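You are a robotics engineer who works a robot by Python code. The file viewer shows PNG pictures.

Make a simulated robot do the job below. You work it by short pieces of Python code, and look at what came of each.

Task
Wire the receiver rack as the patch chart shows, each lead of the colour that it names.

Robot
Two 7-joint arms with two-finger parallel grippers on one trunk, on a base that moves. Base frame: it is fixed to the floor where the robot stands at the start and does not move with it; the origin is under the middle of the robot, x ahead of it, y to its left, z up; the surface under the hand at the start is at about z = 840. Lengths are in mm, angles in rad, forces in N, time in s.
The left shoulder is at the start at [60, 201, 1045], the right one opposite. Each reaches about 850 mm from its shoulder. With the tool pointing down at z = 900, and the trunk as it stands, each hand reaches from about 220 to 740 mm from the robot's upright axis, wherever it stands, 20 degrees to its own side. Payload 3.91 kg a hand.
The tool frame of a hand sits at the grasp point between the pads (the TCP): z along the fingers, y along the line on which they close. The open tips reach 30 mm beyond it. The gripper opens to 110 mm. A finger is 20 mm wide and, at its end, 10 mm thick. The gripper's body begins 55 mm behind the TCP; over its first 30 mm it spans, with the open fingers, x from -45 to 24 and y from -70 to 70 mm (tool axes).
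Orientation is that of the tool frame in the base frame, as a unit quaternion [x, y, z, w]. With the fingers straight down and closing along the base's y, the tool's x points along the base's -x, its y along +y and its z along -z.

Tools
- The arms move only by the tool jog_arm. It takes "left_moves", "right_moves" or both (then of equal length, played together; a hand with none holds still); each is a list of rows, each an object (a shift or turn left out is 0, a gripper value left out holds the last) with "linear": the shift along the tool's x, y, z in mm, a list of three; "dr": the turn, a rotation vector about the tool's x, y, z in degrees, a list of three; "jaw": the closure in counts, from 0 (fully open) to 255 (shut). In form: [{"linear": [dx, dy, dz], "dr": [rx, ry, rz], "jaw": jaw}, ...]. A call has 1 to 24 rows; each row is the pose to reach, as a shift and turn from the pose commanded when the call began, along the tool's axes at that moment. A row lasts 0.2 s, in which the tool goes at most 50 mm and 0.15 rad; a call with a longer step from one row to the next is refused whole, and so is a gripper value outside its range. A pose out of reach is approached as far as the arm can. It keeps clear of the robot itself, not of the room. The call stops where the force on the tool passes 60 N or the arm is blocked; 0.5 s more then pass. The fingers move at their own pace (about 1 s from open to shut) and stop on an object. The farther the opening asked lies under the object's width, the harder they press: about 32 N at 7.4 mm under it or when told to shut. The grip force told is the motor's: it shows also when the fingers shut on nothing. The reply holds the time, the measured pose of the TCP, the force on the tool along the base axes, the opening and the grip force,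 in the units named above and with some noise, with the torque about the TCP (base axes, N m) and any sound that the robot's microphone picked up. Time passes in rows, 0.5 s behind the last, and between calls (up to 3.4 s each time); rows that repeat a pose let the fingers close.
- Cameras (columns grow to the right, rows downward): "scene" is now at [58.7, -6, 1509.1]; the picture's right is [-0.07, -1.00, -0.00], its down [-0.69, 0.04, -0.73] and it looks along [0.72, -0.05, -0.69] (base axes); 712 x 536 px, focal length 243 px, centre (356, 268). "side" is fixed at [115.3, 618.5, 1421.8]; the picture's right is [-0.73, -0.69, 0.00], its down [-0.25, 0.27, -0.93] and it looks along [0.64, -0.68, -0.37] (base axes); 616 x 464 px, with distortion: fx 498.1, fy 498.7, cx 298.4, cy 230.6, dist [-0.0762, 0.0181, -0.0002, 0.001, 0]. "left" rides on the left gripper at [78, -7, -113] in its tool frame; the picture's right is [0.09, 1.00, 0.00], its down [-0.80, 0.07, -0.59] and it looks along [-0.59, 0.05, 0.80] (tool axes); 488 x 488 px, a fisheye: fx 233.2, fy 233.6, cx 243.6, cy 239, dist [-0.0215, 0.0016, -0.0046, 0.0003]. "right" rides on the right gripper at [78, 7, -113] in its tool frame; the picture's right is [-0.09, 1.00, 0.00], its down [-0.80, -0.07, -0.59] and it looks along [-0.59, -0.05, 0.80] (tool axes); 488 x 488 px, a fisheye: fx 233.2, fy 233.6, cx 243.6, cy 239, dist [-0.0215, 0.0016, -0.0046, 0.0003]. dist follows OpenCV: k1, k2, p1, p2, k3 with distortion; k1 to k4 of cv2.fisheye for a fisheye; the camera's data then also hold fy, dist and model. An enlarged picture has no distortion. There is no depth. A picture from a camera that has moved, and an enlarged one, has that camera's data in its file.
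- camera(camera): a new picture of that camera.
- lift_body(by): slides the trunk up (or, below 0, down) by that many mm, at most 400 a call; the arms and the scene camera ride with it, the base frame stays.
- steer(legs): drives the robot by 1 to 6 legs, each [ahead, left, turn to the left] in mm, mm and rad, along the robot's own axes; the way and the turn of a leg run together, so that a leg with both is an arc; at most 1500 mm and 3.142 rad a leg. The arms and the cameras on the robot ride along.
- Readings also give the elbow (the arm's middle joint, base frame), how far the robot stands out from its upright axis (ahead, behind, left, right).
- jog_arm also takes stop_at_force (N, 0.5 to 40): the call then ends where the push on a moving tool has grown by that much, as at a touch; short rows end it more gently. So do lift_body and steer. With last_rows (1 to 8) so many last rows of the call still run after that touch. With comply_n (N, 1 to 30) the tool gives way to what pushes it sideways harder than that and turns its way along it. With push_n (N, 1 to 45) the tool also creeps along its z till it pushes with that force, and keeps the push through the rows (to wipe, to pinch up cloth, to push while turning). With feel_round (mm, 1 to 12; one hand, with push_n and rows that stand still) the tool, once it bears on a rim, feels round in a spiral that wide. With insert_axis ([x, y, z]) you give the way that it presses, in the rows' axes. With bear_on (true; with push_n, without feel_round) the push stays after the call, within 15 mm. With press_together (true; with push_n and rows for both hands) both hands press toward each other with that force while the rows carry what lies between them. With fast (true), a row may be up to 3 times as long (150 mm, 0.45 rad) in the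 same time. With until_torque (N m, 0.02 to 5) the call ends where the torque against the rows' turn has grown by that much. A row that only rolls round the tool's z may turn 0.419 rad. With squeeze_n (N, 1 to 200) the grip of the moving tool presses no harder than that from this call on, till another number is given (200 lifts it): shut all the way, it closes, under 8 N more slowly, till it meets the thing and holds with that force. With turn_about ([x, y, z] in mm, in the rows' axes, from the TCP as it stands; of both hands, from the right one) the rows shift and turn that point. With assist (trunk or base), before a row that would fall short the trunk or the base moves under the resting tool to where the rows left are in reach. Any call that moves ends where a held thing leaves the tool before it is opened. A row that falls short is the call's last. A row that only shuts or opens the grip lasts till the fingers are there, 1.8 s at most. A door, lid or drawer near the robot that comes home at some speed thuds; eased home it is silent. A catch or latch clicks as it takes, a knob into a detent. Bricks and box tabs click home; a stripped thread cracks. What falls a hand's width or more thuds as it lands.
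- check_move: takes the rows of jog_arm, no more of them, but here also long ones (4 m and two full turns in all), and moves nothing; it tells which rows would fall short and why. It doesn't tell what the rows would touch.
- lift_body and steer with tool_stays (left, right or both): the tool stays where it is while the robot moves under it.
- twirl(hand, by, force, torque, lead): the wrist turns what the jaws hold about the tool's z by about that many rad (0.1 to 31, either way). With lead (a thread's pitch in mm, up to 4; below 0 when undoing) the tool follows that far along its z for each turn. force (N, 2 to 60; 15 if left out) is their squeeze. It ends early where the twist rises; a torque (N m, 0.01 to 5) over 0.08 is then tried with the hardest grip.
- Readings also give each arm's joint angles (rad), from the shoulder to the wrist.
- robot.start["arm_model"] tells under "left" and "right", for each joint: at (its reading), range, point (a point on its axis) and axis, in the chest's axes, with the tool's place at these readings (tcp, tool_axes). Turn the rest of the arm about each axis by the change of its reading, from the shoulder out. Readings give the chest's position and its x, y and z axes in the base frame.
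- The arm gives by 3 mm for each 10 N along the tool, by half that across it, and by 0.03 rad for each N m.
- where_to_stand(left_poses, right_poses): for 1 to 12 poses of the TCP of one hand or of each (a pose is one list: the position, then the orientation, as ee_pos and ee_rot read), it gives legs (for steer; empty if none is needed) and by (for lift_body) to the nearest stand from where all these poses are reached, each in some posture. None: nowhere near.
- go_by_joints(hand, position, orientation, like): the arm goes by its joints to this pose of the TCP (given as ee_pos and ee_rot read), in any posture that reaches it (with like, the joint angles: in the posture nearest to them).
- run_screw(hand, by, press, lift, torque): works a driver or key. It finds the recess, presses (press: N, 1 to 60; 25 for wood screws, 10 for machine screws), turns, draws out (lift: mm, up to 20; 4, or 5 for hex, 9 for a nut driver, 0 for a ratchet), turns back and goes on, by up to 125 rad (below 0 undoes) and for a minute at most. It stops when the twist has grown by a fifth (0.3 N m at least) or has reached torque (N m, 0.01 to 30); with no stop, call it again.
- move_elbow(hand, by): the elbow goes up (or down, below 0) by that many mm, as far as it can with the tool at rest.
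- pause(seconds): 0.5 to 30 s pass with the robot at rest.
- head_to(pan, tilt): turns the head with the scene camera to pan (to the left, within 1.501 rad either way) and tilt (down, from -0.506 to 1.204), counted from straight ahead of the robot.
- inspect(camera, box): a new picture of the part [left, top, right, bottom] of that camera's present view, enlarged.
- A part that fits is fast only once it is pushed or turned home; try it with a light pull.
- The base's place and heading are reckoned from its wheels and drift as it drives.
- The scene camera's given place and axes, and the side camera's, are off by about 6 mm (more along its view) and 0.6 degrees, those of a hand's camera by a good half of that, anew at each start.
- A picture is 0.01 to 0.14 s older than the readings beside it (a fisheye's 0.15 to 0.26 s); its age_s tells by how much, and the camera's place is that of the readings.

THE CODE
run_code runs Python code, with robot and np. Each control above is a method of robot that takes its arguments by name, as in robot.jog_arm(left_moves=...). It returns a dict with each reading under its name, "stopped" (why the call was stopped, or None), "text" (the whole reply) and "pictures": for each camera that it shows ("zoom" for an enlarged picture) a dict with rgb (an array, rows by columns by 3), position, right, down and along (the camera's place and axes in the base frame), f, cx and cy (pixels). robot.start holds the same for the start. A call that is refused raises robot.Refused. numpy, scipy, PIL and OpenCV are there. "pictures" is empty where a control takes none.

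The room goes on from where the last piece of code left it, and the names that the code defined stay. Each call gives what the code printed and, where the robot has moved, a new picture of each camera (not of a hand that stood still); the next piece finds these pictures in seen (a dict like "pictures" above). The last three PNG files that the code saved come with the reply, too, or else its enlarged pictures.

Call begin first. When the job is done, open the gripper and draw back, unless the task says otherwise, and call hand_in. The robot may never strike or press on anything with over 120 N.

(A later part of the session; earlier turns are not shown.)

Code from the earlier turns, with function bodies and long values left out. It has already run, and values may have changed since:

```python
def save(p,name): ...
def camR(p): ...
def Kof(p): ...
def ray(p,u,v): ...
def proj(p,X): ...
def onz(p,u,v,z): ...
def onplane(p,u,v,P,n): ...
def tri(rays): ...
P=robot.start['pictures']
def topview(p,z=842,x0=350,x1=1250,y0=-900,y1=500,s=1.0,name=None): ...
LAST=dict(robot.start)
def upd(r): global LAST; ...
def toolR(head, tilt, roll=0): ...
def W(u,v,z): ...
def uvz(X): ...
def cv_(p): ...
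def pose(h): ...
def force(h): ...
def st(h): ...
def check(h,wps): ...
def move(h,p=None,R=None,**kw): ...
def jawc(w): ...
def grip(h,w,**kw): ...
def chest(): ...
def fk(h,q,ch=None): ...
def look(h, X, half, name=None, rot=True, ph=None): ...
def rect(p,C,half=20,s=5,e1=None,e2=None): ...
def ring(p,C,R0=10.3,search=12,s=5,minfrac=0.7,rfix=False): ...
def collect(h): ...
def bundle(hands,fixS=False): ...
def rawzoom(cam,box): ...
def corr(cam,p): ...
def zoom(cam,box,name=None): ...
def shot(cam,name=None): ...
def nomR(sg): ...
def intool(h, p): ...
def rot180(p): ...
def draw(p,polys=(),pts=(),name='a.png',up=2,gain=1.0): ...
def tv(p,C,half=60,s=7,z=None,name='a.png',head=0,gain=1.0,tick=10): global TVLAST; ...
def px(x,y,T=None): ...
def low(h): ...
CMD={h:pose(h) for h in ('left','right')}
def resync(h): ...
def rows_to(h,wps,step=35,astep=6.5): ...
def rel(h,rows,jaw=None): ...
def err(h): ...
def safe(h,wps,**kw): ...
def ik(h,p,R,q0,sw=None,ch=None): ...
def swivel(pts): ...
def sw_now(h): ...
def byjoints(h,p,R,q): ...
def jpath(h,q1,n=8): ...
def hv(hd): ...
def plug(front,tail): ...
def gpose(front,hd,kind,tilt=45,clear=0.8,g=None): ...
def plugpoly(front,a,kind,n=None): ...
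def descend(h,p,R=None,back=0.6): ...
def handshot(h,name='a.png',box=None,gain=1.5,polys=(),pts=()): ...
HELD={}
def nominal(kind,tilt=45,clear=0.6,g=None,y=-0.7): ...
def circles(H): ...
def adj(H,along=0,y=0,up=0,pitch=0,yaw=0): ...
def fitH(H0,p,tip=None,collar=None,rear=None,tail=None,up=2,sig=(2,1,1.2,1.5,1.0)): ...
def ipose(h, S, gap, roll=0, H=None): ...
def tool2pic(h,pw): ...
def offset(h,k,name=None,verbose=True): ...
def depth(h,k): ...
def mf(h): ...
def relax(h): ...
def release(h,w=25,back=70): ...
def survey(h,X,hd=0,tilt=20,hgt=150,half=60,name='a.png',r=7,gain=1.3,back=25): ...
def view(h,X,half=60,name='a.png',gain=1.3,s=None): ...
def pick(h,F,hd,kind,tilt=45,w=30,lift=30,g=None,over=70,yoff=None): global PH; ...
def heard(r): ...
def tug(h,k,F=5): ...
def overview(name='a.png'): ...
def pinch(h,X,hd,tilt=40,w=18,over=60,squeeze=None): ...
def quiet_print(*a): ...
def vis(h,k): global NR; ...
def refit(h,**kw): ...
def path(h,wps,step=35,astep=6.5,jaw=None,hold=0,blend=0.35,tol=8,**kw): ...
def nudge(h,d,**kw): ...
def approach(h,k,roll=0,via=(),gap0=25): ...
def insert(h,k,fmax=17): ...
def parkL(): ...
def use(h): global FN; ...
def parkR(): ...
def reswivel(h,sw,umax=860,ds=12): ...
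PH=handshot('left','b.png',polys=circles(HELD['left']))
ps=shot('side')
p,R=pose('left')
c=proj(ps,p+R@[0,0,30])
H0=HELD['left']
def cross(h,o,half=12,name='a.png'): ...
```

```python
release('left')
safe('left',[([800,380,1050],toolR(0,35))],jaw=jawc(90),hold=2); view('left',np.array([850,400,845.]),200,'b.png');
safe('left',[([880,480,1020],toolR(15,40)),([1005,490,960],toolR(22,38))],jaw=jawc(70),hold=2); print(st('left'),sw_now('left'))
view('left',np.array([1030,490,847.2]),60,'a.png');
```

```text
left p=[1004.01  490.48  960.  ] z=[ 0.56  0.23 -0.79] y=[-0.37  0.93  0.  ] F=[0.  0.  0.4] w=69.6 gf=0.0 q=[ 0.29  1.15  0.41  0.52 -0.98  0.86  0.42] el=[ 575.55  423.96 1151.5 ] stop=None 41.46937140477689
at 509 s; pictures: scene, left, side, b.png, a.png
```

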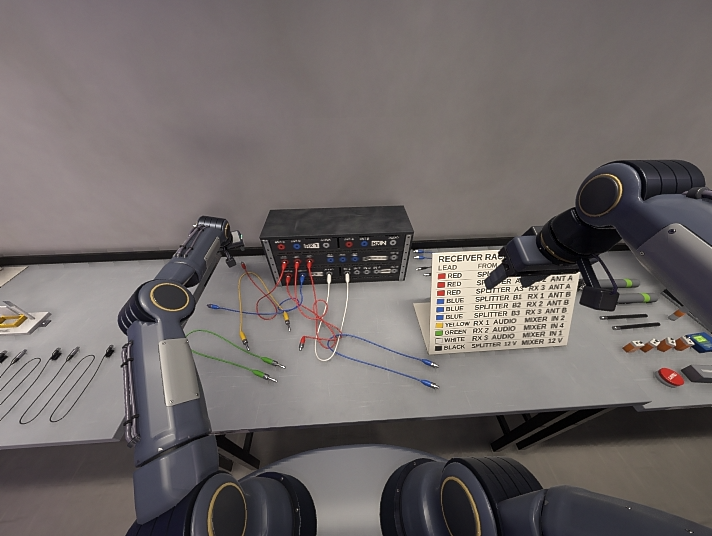

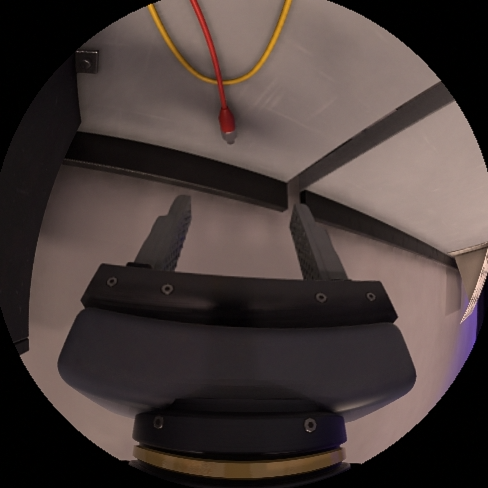

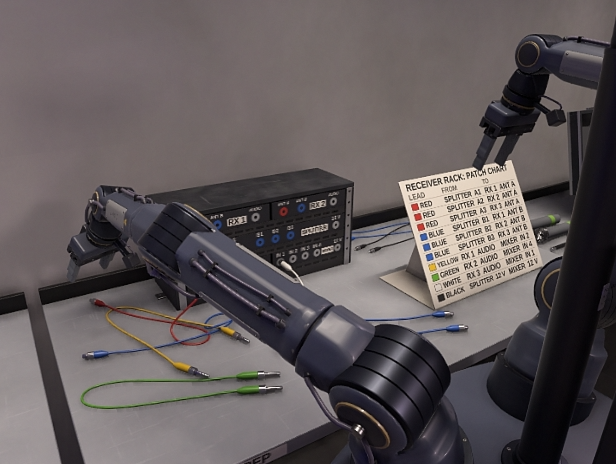

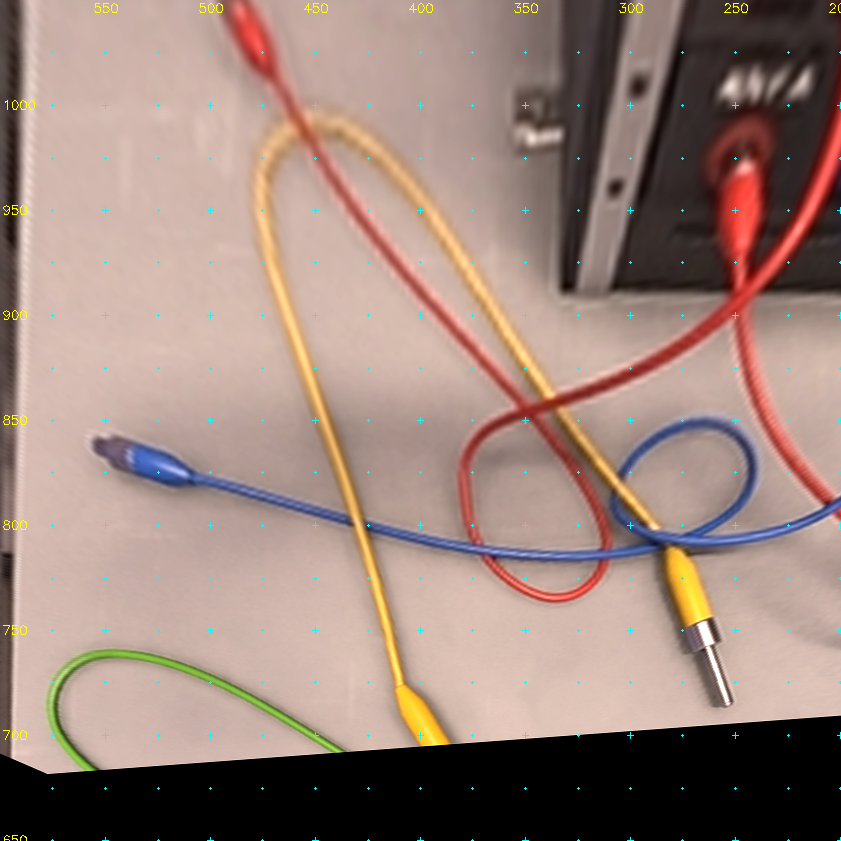

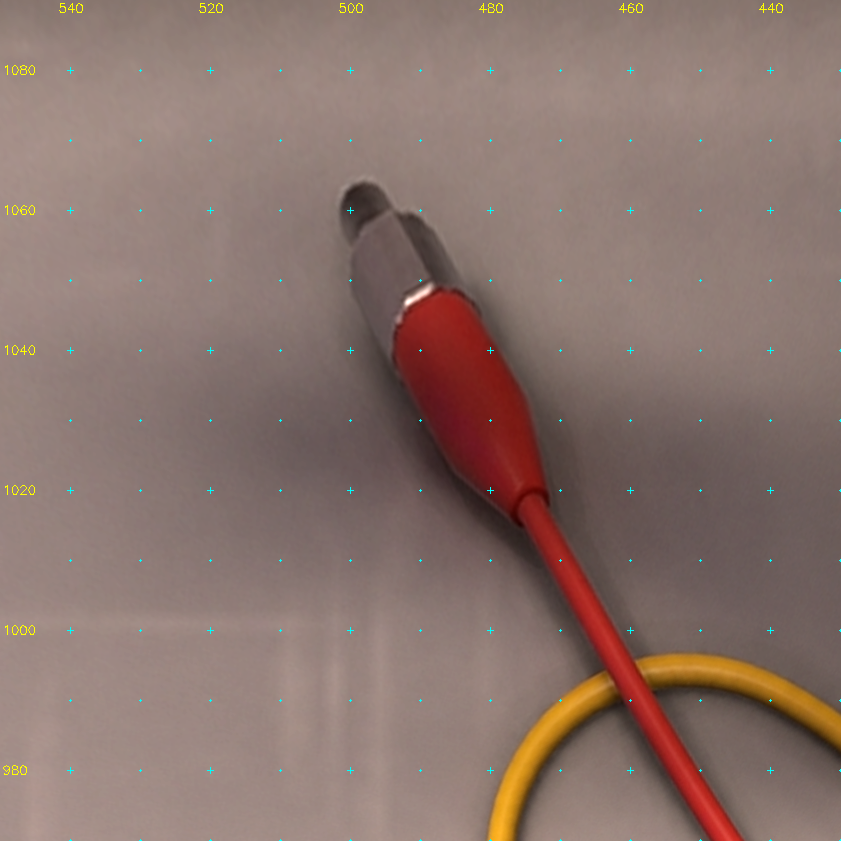

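```python
pick('left',px(530,510)+39.2*hv(29),29,'bnc',w=28,over=50)
if 11<LAST['left_grip_width']<15:
    r=safe('left',[([960,480,950],toolR(20,45)),([830,450,1000],toolR(5,45)),([780,360,1045],toolR(0,45)),([800,275,1052],toolR(0,45))],step=12,astep=3,stop_at_force=5); print(st('left'),sw_now('left'))
    PH=handshot('left','b.png',polys=circles(HELD['left']))
```

```text
STOPPED stopped in row 10 (left hand): the force on the tool changed by as much as 
touch 839.0
width 12.8
left p=[1021.02  476.48  898.1 ] z=[ 0.62  0.34 -0.71] y=[-0.48  0.88 -0.  ] F=[-1.12  0.75 -0.5 ] w=12.8 gf=31.6 q=[ 0.24  1.24  0.22  0.59 -1.15  0.65  0.83] el=[ 592.48  401.6  1128.8 ] stop=None 32
left p=[ 797.89  275.97 1053.8 ] z=[ 0.7  -0.   -0.71] y=[ 0.  1. -0.] F=[1.02 0.05 0.1 ] w=12.6 gf=31.6 q=[ 0.13  0.39  0.39  1.81 -1.3   0.53  1.06] el=[ 409.8  412.  1339.3] stop=None 30.201564336637215
at 535 s; pictures: scene, left, side, a.png, b.png
```

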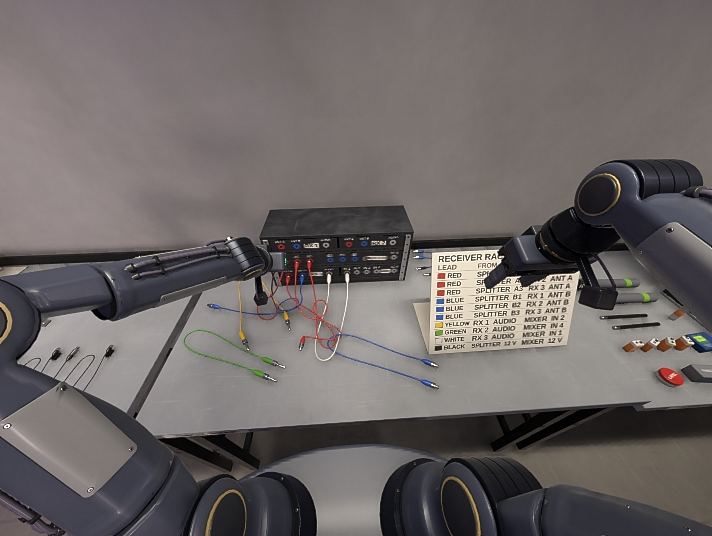

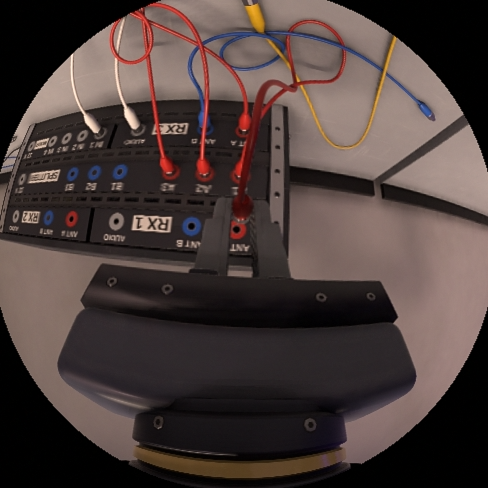

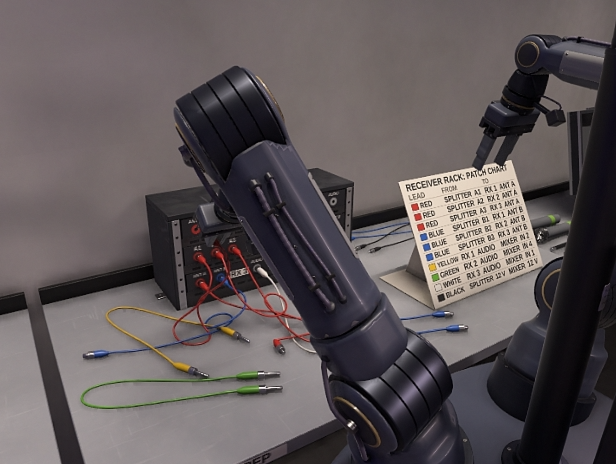

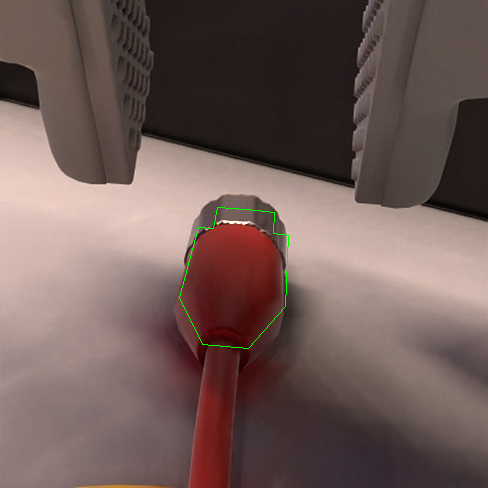

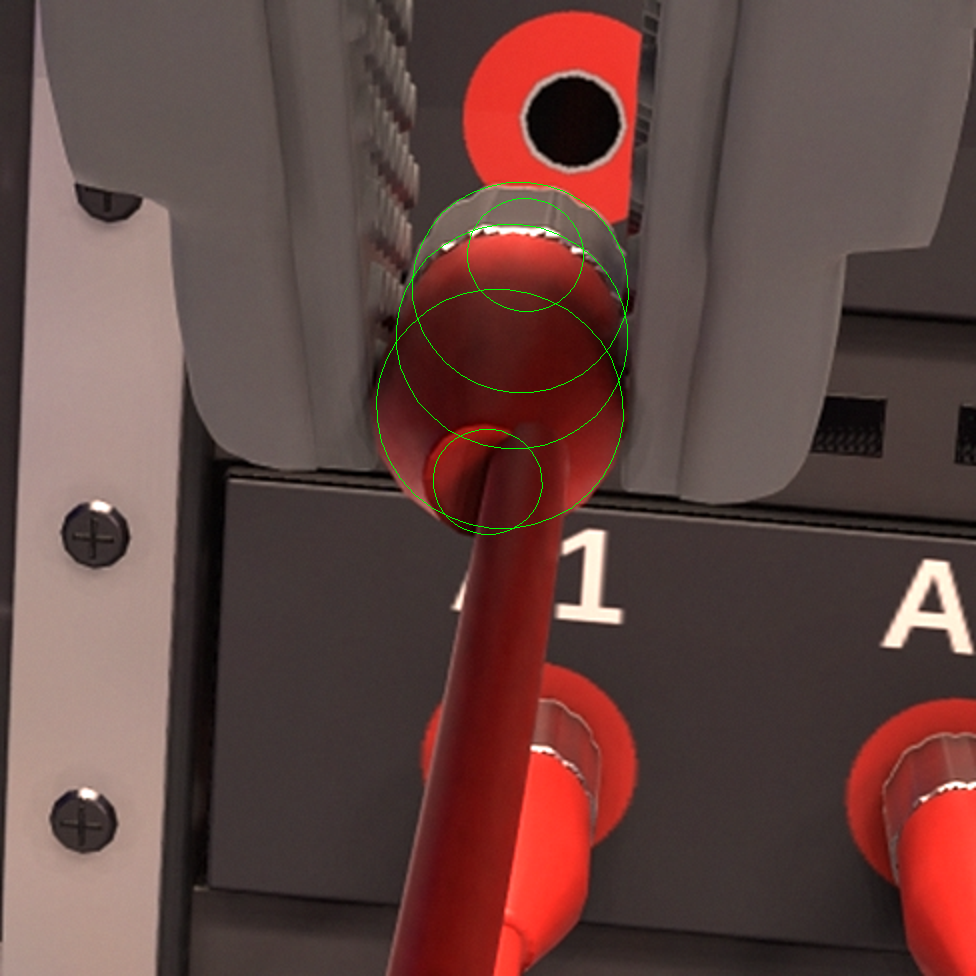

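```python
refit('left',collar=(519,185),rear=(510,227),tail=(483,482))
if approach('left','1A') and insert('left','1A'): tug('left','1A')
```

```text
adj along,y,up,pitch,yaw [-0.    0.14 -0.12 -0.29 -0.25] res [ 0.01  0.12 -0.03 -0.19  0.04  0.05]
1A gap 25.4 lat [0.46 0.75] frac 0.42 nb 3 [0.25 0.52] axis err deg [ 0.06 -0.1 ]
1A gap 11.7 lat [ 0.53 -1.11] frac 0.32 nb 3 [ 0.09 -1.7 ] axis err deg [ 0.14 -0.11]
1A gap -0.0 lat [-0.24 -0.04] frac 0.29 nb 3 [-0.41 -0.33] axis err deg [ 0.18 -0.15]
left p=[ 869.24  276.29 1049.3 ] z=[ 0.71 -0.01 -0.71] y=[ 0.01  1.   -0.  ] F=[-0.15 -0.24  0.1 ] w=12.6 gf=32.2 q=[ 0.15  0.58  0.42  1.55 -1.25  0.57  0.91] el=[ 462.8  416.9 1307.8] stop=None 34
entry 4.95 [-3.05  0.37 -1.28]
6.59 [-4.82  0.18 -0.23]
8.05 [-8.02  0.93 -0.37]
9.25 [-10.33   1.18  -0.44]
>> heard: snap
11.06 [-8.57  0.98 -0.96]
13.25 [-9.57  1.06 -1.02]
13.69 [-15.28   0.24  -1.16]
13.69 [-17.57   0.43  -0.59]
tug 13.69 -> 13.75 [ 4.81  0.09 -0.87]
at 556 s; pictures: scene, left, side, a.png
```

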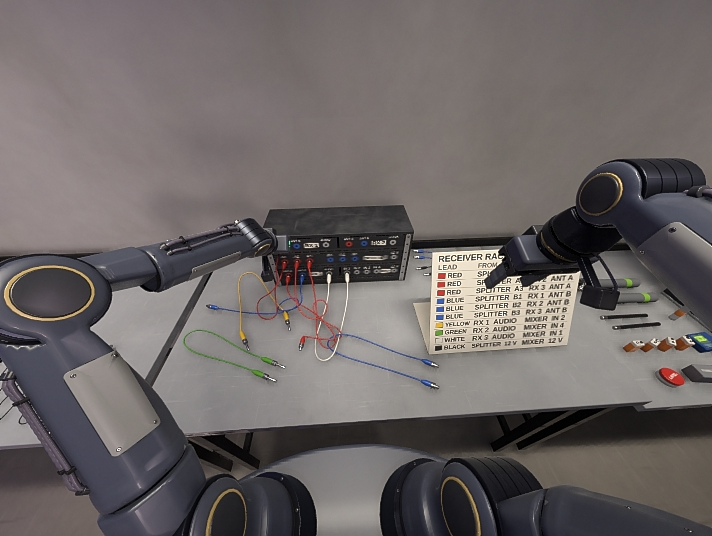

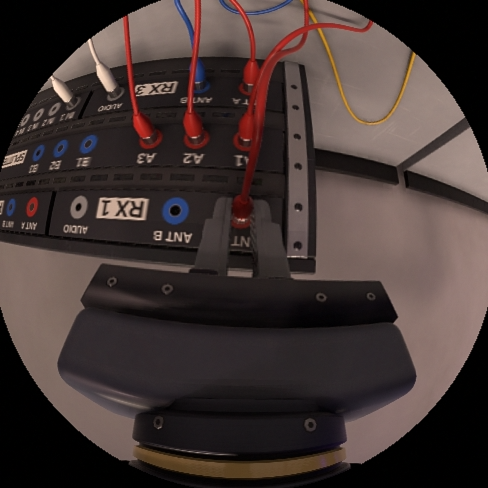

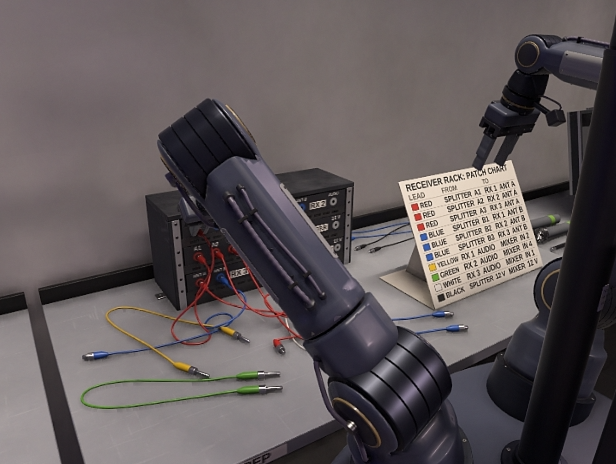

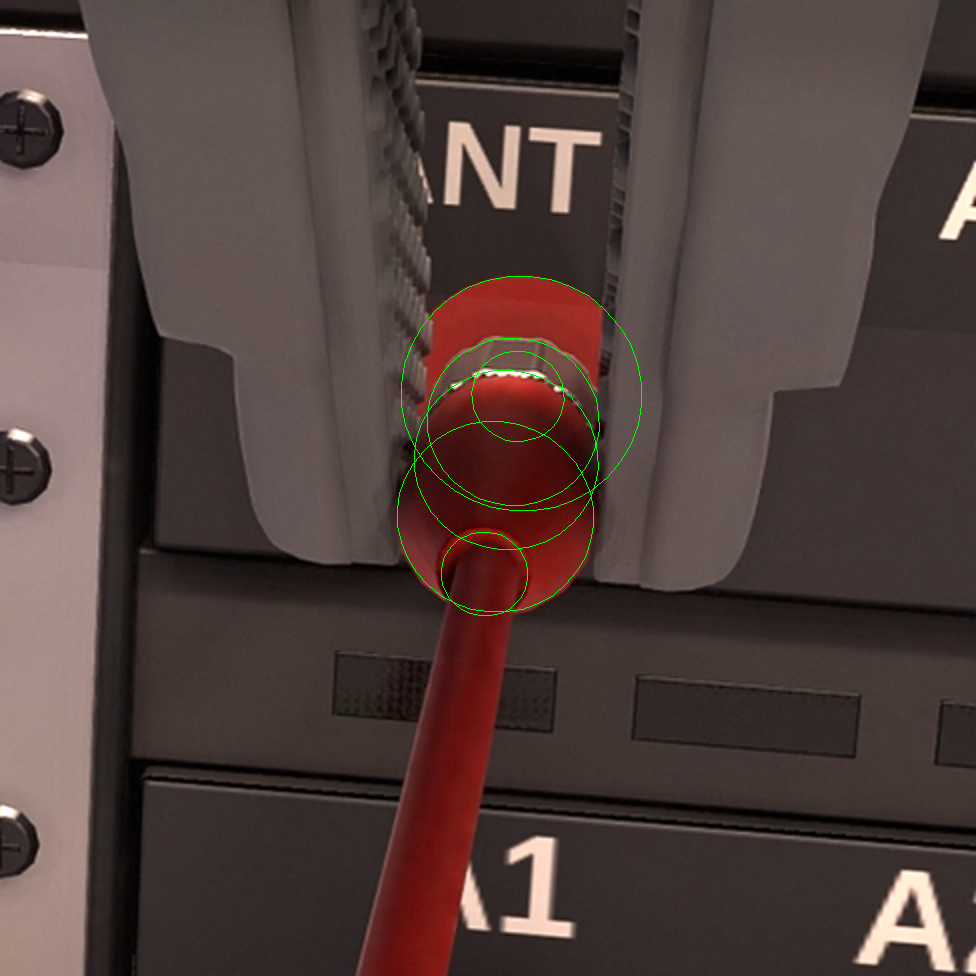

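```python
release('left')
safe('left',[([740,300,1100],toolR(0,15)),([720,300,1100],toolR(0,0))],jaw=jawc(110),hold=2); print(st('left'),sw_now('left'))
view('left',np.array([690,320,845.]),190,'b.png');
parkL(); overview();
```

```text
left p=[ 721.03  298.5  1101.1 ] z=[-0.  0. -1.] y=[-0.  1.  0.] F=[-0.73 -0.39  0.1 ] w=109.8 gf=0.1 q=[ 0.21  0.48  0.6   1.35 -0.59  1.53  0.42] el=[ 435.1  424.2 1318.7] stop=None 40.424239701626526
at 567 s; pictures: scene, left, side, b.png, a.png
```

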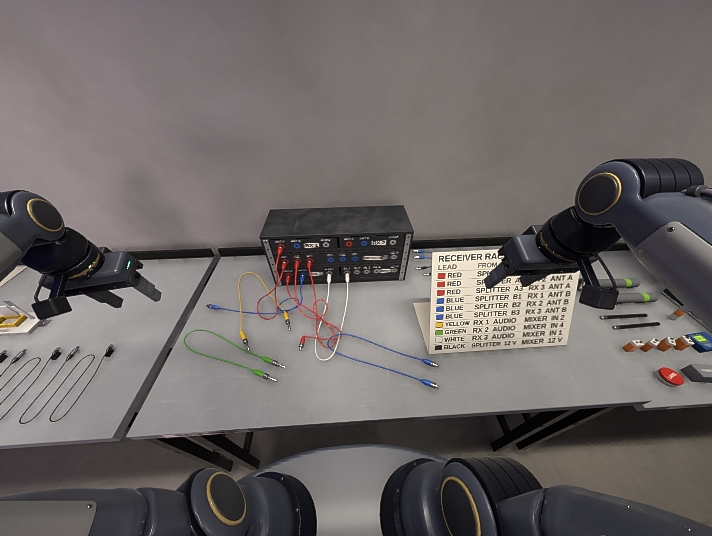

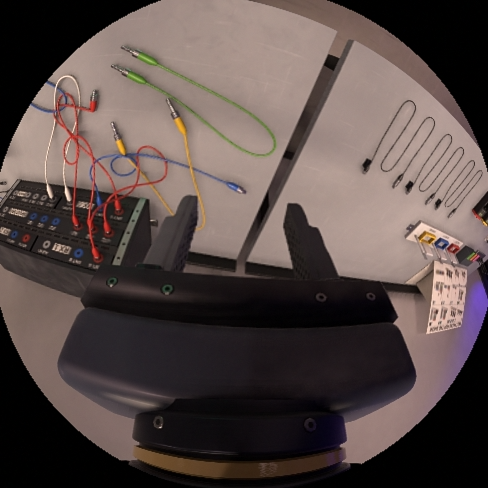

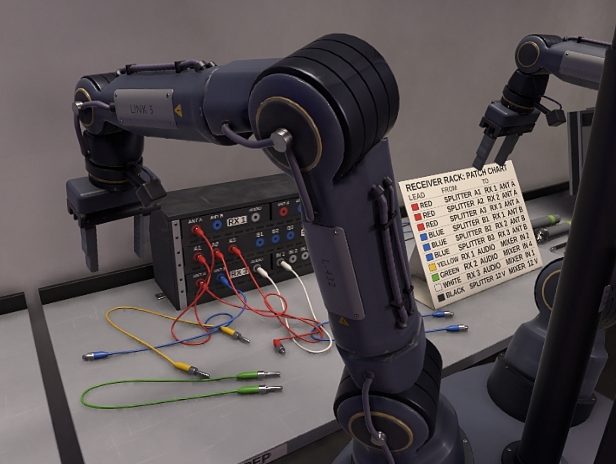

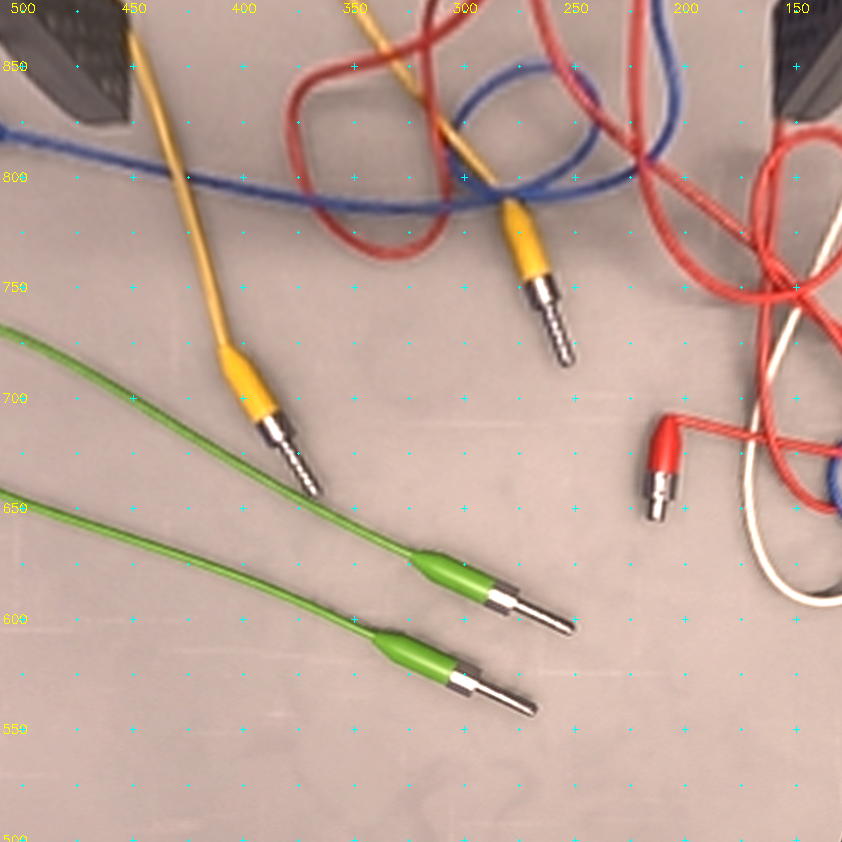

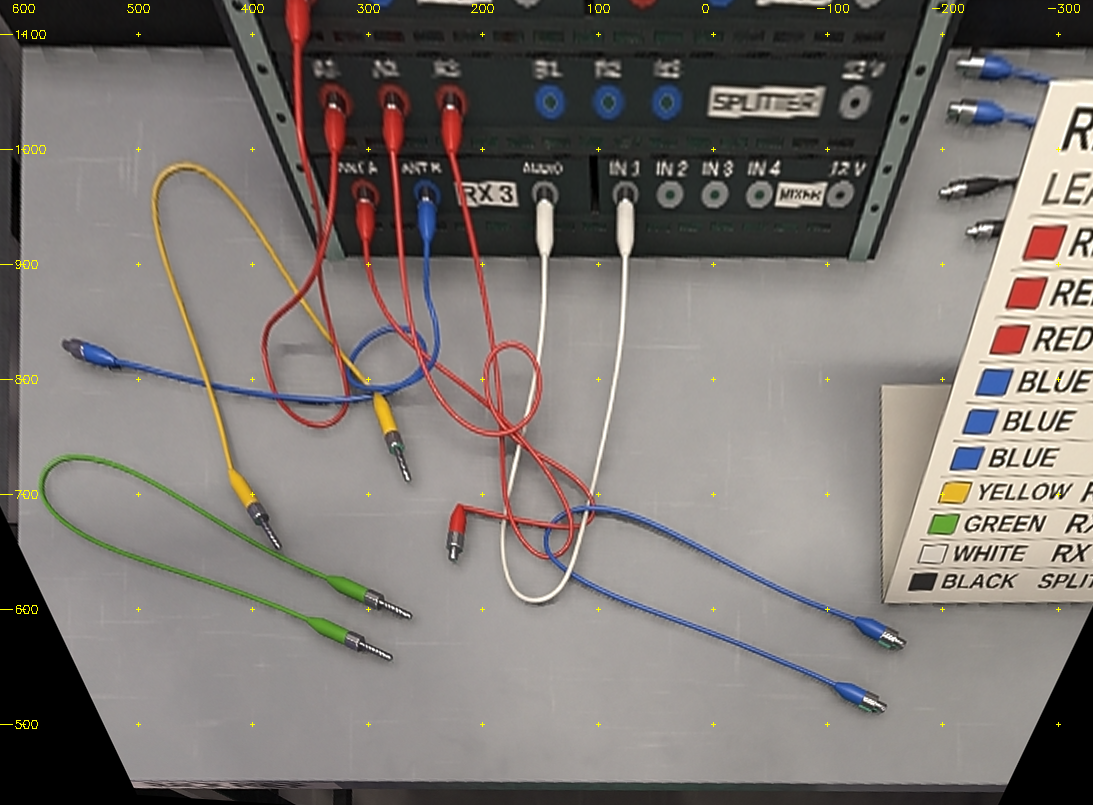

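```python
print(LAST['trunk travel left (down, up)'])
r=upd(robot.lift_body(by=95)); print(r['stopped'],LAST['trunk travel left (down, up)'],chest()[0]); resync('left'); resync('right')
w=[([580,540,1100],toolR(-40,20)),([530,540,1000],toolR(-90,30)),([500,520,940],toolR(-112,45))]
print(check('left',w))
for p_,R_ in w:
    q,e=ik('left',np.array(p_,float),R_,LAST['left_joint angles'],25); print(q,e,fk('left',q)[2][[3,5]])
```

```text
[-494.0, 96.0]
None [-589.0, 1.0] [ 220.95   90.49 1145.1 ]
every row is in reach
[ 1.53  0.17  0.9   1.78 -0.07  0.98 -1.38] 0.002150048634681373 [[ 281.24  459.26 1439.12]
 [ 526.23  585.05 1292.63]]
[ 1.27  0.45  0.49  1.69 -0.1   1.17 -2.34] 0.0010836393684633496 [[ 323.2   529.49 1381.98]
 [ 529.95  642.48 1177.56]]
[ 1.16  0.7   0.35  1.58 -0.17  1.38 -2.66] 0.001016144587478081 [[ 367.08  568.41 1319.25]
 [ 554.25  654.39 1085.  ]]
at 569 s; pictures: scene, right, left, side
```

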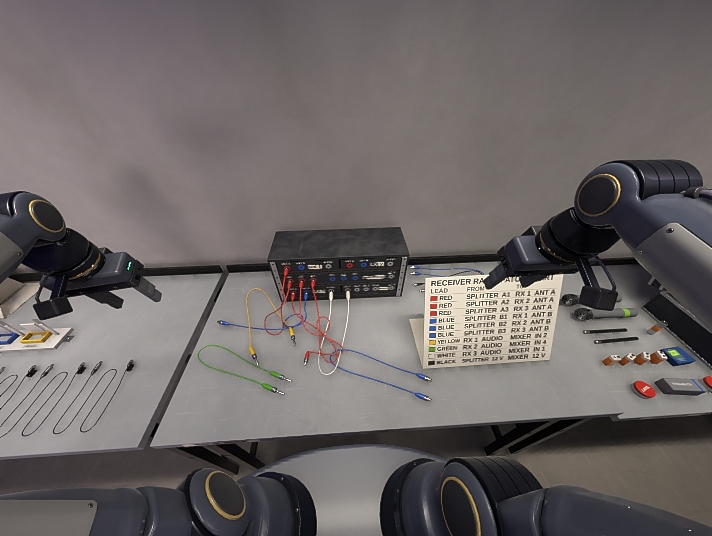

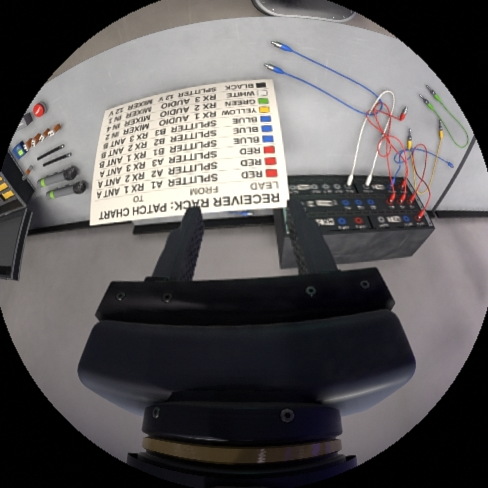

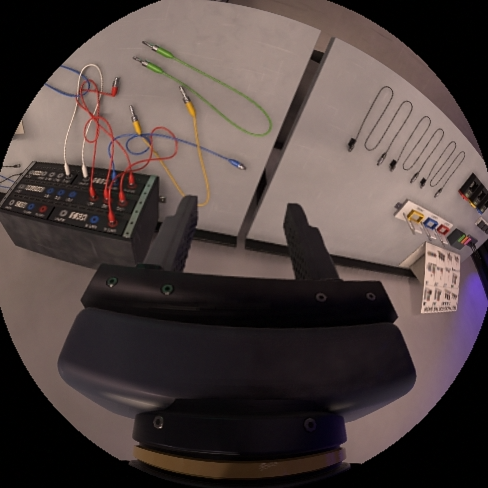

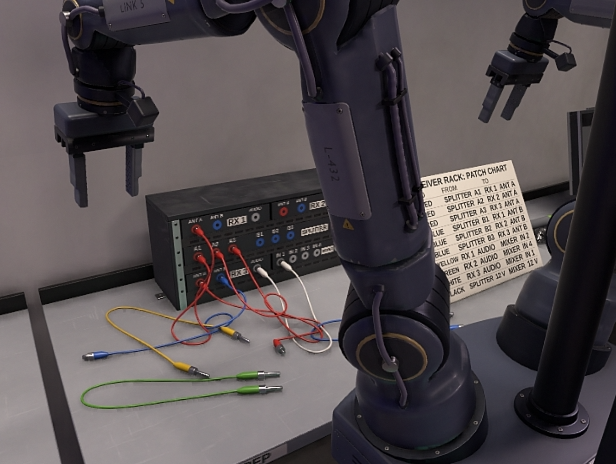

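```python
safe('left',[([580,540,1100],toolR(-40,20)),([530,540,1000],toolR(-90,30)),([490,520,920],toolR(-105,50))],jaw=jawc(110),hold=2,step=25,astep=5); print(st('left'))
p=rot180(zoom('left',[120,90,370,285])); 
draw(p,[[[u,90,z] for u in (200,600)] for z in (840,900)]+[[[u,90,z] for z in (500,1000)] for u in (300,400,450)],name='a.png',gain=2)
PB=p
```

```text
left p=[491.17 521.51 921.4 ] z=[-0.19 -0.74 -0.64] y=[ 0.97 -0.26  0.  ] F=[-0.46  0.61 -0.1 ] w=110.0 gf=0.0 q=[ 1.14  0.74  0.21  1.55 -0.02  1.38 -2.73] el=[ 375.92  572.27 1304.3 ] stop=None
at 575 s; pictures: scene, left, side, a.png
```

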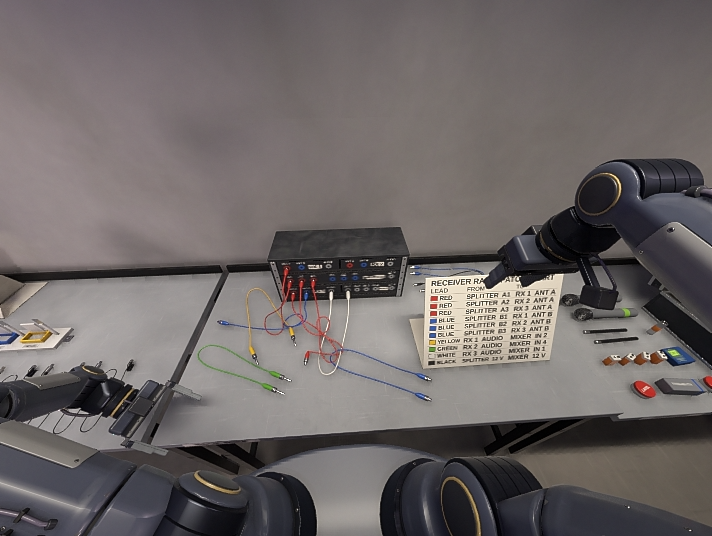

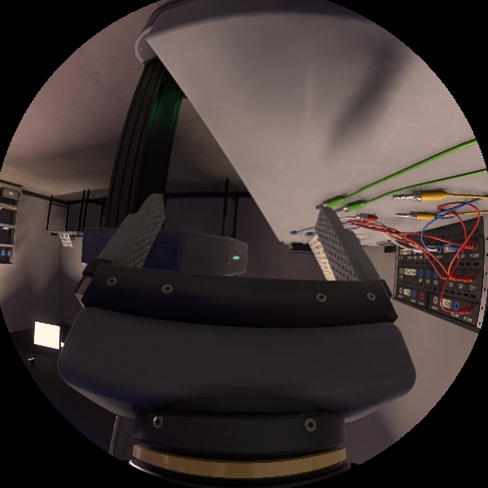

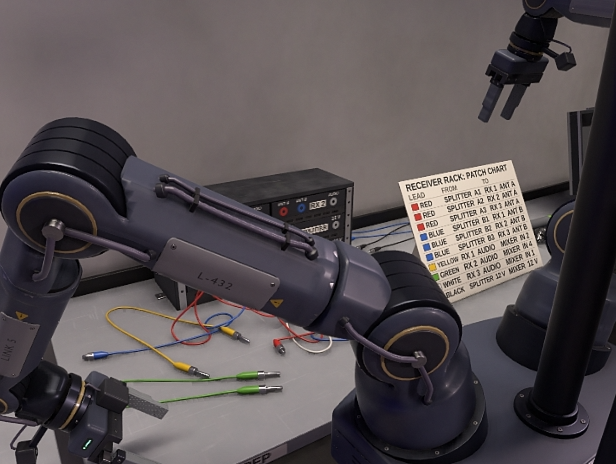

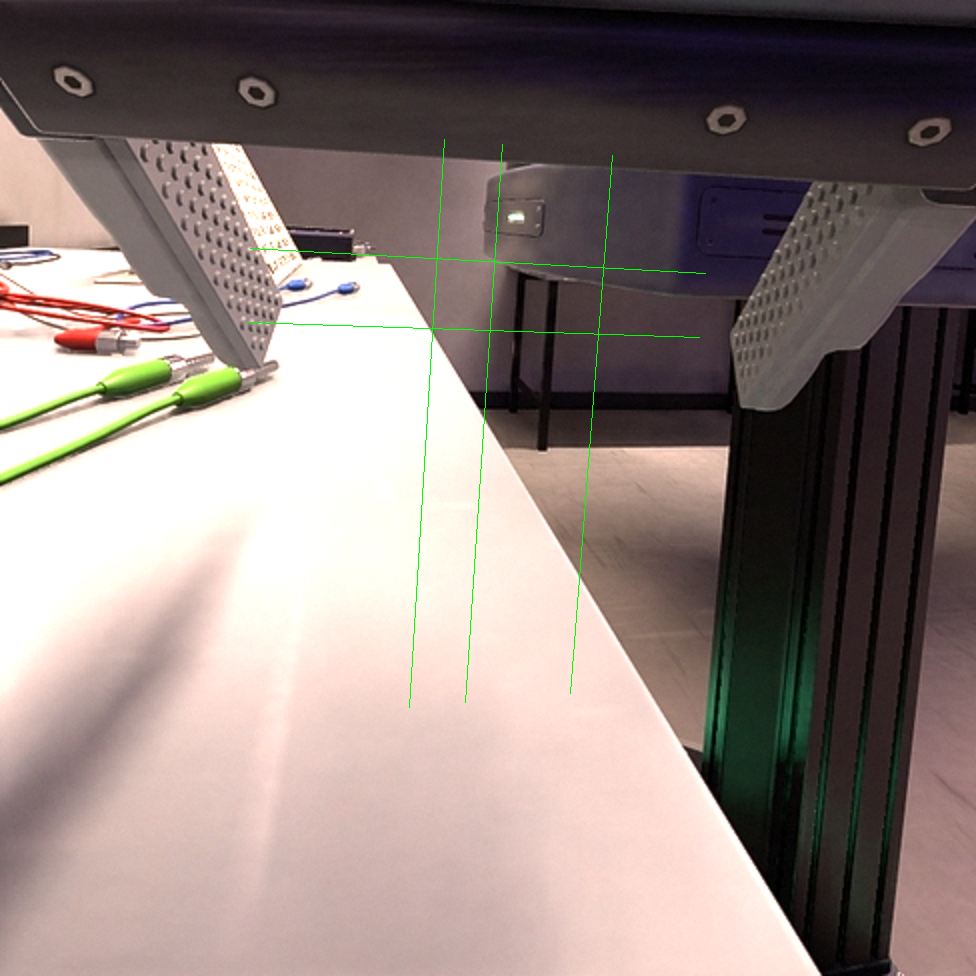

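```python
safe('left',[([530,540,1050],toolR(-80,30)),([560,520,1200],toolR(-20,15)),([520,470,1260],toolR(0,10))],jaw=jawc(60),step=25,astep=5); print(st('left'),sw_now('left'))
cg=np.array([[616+140*a,-150-430*b,841+266*a] for a in np.linspace(0,1,28) for b in np.linspace(0,1,44)])
def boxd(P,lo,hi): return np.linalg.norm(np.maximum(0,np.maximum(np.array(lo)-P,P-np.array(hi))),axis=1)
def body(h,q,ch=None):
    p,R,pts=fk(h,q,ch); S=[]
    for a,b,r in ((pts[1],pts[3],58),(pts[3],pts[3],72),(pts[3],pts[5],50),(pts[5],pts[5],55),(pts[5],p-R[:,2]*120,42)):
        for t in np.linspace(0,1,10): S.append([*(a+(b-a)*t),r])
    for x in (-30,10):
        for y in (-60,-30,0,30,60):
            for z in (-70,-100): S.append([*(p+R@[x,y,z]),17])
    S.append([*(p+R@[85,0,-120]),30]); S.append([*(p+R@[50,0,-140]),20])
    return np.array(S)
def clear(h,q,ch=None):
    S=body(h,q,ch); P=S[:,:3]
    dc=np.linalg.norm(P[:,None]-cg[None],axis=2).min(1)-S[:,3]; dr=boxd(P,[910,-153,840],[1100,337,1078])-S[:,3]
    return 'chart %d(%d) rack %d(%d)'%(dc.min(),dc.argmin()//10,dr.min(),dr.argmin()//10)
c0,C0=chest(); CH=(np.array([380,-100,1145.]),C0)
for p_,R_ in (([990,-470,870],toolR(90,0)),([990,-470,870],toolR(90,20)),([990,-470,1200],toolR(90,0)),([850,-200,1200],toolR(90,0)),([942,-290,870],toolR(93,45)),([978,-270,870],toolR(100,45)),([942,-290,1180],toolR(93,45)),([870,-100,918],toolR(0,45,-22)),([870,-92,983],toolR(0,45,-22))):
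    for sw in (0,-25):
        q,e=ik('right',np.array(p_,float),R_,[0,0.7,0,1.3,-0.5,1.2,-0.5 if R_[1,1]<0.5 else 0.8],sw,CH); print(p_,sw,q,round(e),clear('right',q,CH))
ps=shot('scene'); print(onz(ps,497,438,800),onz(ps,250,445,800))
```

```text
left p=[ 518.6   467.45 1261.4 ] z=[ 0.17  0.   -0.98] y=[0. 1. 0.] F=[-0.39 -0.1  -0.5 ] w=59.7 gf=0.1 q=[ 0.99 -0.36  0.47  1.75 -0.05  1.38 -0.55] el=[ 216.77  306.74 1476.6 ] stop=None 12.763701408252418
[990, -470, 870] 0 [ 0.17  1.17 -0.36  0.93 -0.    0.96 -1.87] 0 chart 61(2) rack 245(2)
[990, -470, 870] -25 [ 0.37  1.14  0.11  0.93 -0.52  1.02 -1.63] 0 chart 46(2) rack 261(3)
[990, -470, 870] 0 [ 0.32  1.23 -0.34  0.74  0.34  1.21 -2.13] 0 chart 36(2) rack 282(1)
[990, -470, 870] -25 [ 0.47  1.21  0.12  0.74 -0.13  1.2  -1.95] 0 chart 22(2) rack 295(5)
[990, -470, 1200] 0 [ 0.02  0.87 -0.44  0.47 -0.    1.75 -1.87] 0 chart 169(0) rack 328(5)
[990, -470, 1200] -25 [ 0.14  0.85  0.06  0.47 -0.41  1.77 -1.76] 0 chart 168(0) rack 328(5)
[850, -200, 1200] 0 [-0.87  0.55 -0.69  1.4  -0.    1.39 -1.33] 0 chart 149(6) rack 175(5)
[850, -200, 1200] -25 [-0.34  0.47  0.12  1.4  -0.37  1.44 -1.04] 0 chart 149(6) rack 175(5)
[942, -290, 870] 0 [ 0.13  1.19 -0.36  1.16  0.82  1.17 -2.39] 0 chart 38(2) rack 145(5)
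[942, -290, 870] -25 [ 0.38  1.16  0.1   1.16  0.35  1.03 -2.16] 0 chart 19(2) rack 145(5)
[978, -270, 870] 0 [ 0.12  1.32 -0.35  0.87  0.75  1.33 -2.29] 0 chart 31(1) rack 117(5)
[978, -270, 870] -25 [ 0.3   1.3   0.09  0.87  0.3   1.23 -2.12] 0 chart 18(1) rack 117(5)
[942, -290, 1180] 0 [-0.15  0.71 -0.53  1.08  0.74  1.61 -1.95] 0 chart 156(6) rack 219(5)
[942, -290, 1180] -25 [ 0.18  0.66  0.1   1.08  0.37  1.49 -1.76] 0 chart 156(6) rack 219(5)
[870, -100, 918] 0 [-0.86  1.19 -0.28  1.84 -1.71  0.74  2.14] 0 chart 47(7) rack 51(5)
[870, -100, 918] -25 [-0.51  1.17  0.14  1.84 -1.9   1.09  2.03] 0 chart 21(2) rack 51(5)
[870, -92, 983] 0 [-0.93  1.03 -0.3   1.86 -1.53  0.74  1.91] 0 chart 40(7) rack 51(5)
[870, -92, 983] -25 [-0.54  1.01  0.19  1.86 -1.75  1.1   1.88] 0 chart 40(7) rack 51(5)
[ 419.09 -317.47  800.  ] [447.31 363.94 800.  ]
at 581 s; pictures: scene, left, side
```

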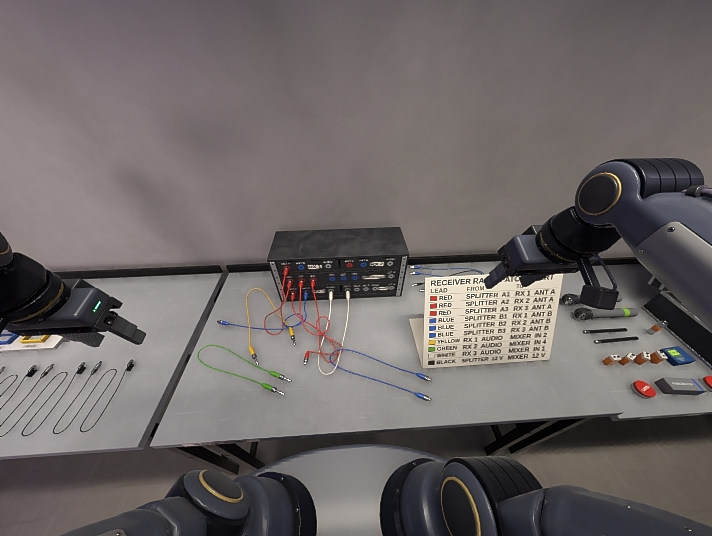

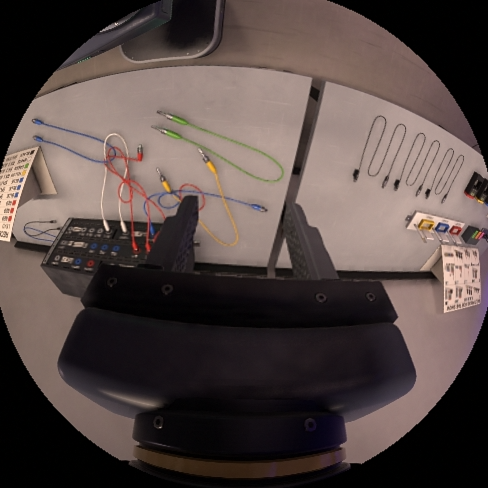

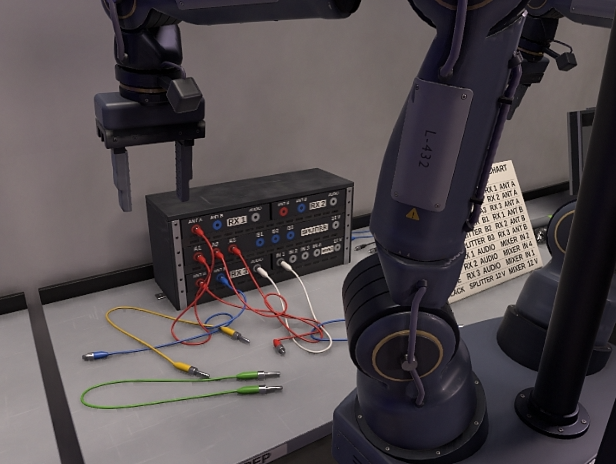

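```python
p0=cv_(P['scene']); print('feet',onz(p0,495,437,0),onz(p0,275,391,0))
r=upd(robot.steer(legs=[[0,-220,0]])); print(r['stopped'],chest()[0],LAST['robot x, y, heading'])
r=upd(robot.steer(legs=[[100,0,0]],stop_at_force=15)); print(r['stopped'],chest()[0],LAST['robot x, y, heading'])
resync('left'); resync('right'); print(st('right'))
```

```text
feet [ 496.11 -647.61    0.  ] [505.07 574.17  -0.  ]
None [ 221.46 -126.77 1143.7 ] [185.4, -176.4, -0.237]
None [ 321.36 -126.01 1144.3 ] [278.5, -200.7, -0.241]
right p=[ 666.86 -443.8  1298.4 ] z=[ 0.34  0.   -0.94] y=[-0.01  1.    0.  ] F=[ 0.22 -0.05 -0.2 ] w=59.6 gf=0.1 q=[-0.   -0.29  0.02  1.72 -0.34  1.36 -0.02] el=[ 288.48 -438.93 1448.6 ] stop=None
at 585 s; pictures: scene, right, left, side
```

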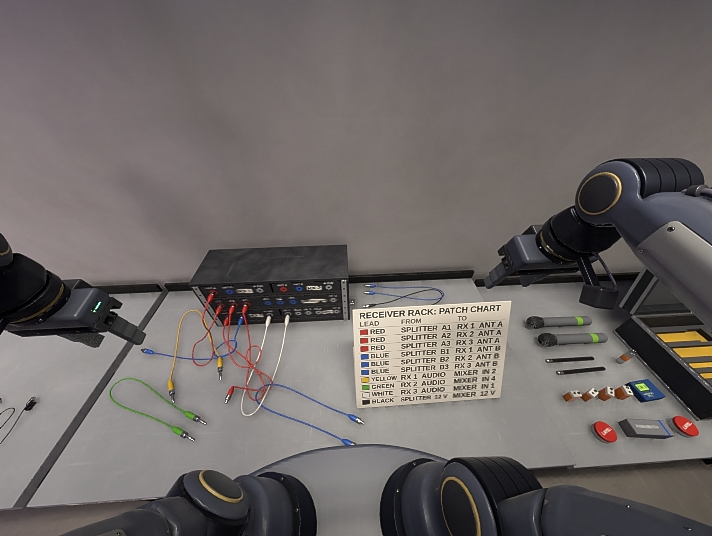

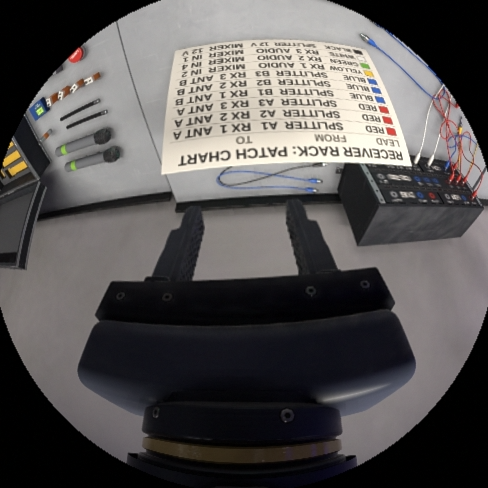

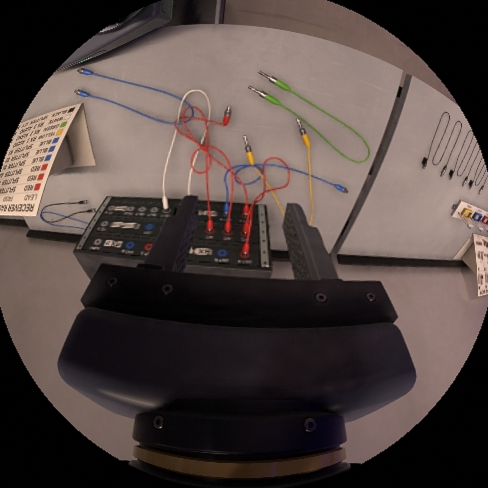

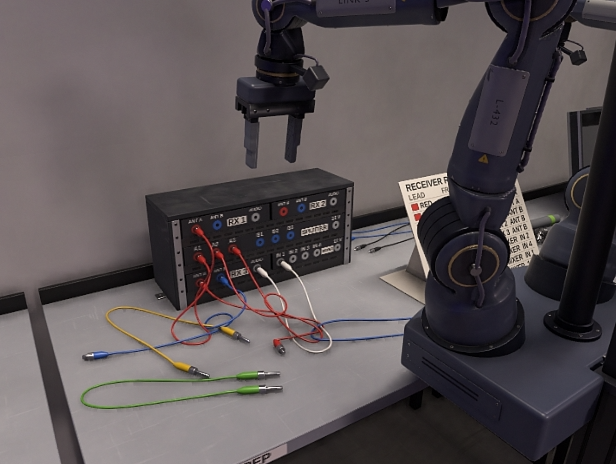

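```python
pr=shot('right'); ps=shot('scene')
for a,b in (((411,166),(353,309)),((162,172),(511,301)),((372,44),(357,407)),((176,49),(501,397))):
    print(tri([ray(pr,*a),ray(ps,*b)]))
r=upd(robot.steer(legs=[[80,0,0]],stop_at_force=15)); print(r['stopped'],chest()[0],LAST['robot x, y, heading'])
resync('left'); resync('right'); print(st('right'),sw_now('right'))
pr2=shot('right','b.png')
view('right',np.array([1000,-390,845.]),190,'a.png');
```

```text
(array([ 764.14, -146.25, 1098.85]), [2.1483358444892025, 2.148335844489289])
(array([ 775.07, -581.55, 1082.86]), [0.021401852517743628, 0.021401852517689158])
(array([ 594.24, -148.86,  873.91]), [5.126962045277245, 5.1269620452772475])
(array([ 608.95, -569.74,  845.86]), [0.500417014390152, 0.5004170143901981])
None [ 398.51 -125.38 1144.1 ] [359.9, -219.4, -0.241]
right p=[ 745.1  -441.76 1299.1 ] z=[ 0.34  0.   -0.94] y=[-0.01  1.    0.  ] F=[-0.32 -0.39 -0.5 ] w=59.6 gf=0.0 q=[-0.   -0.29  0.02  1.72 -0.34  1.36 -0.02] el=[ 366.84 -439.44 1447.8 ] stop=None -35.8251514564177
at 588 s; pictures: scene, right, left, side, b.png, a.png
```

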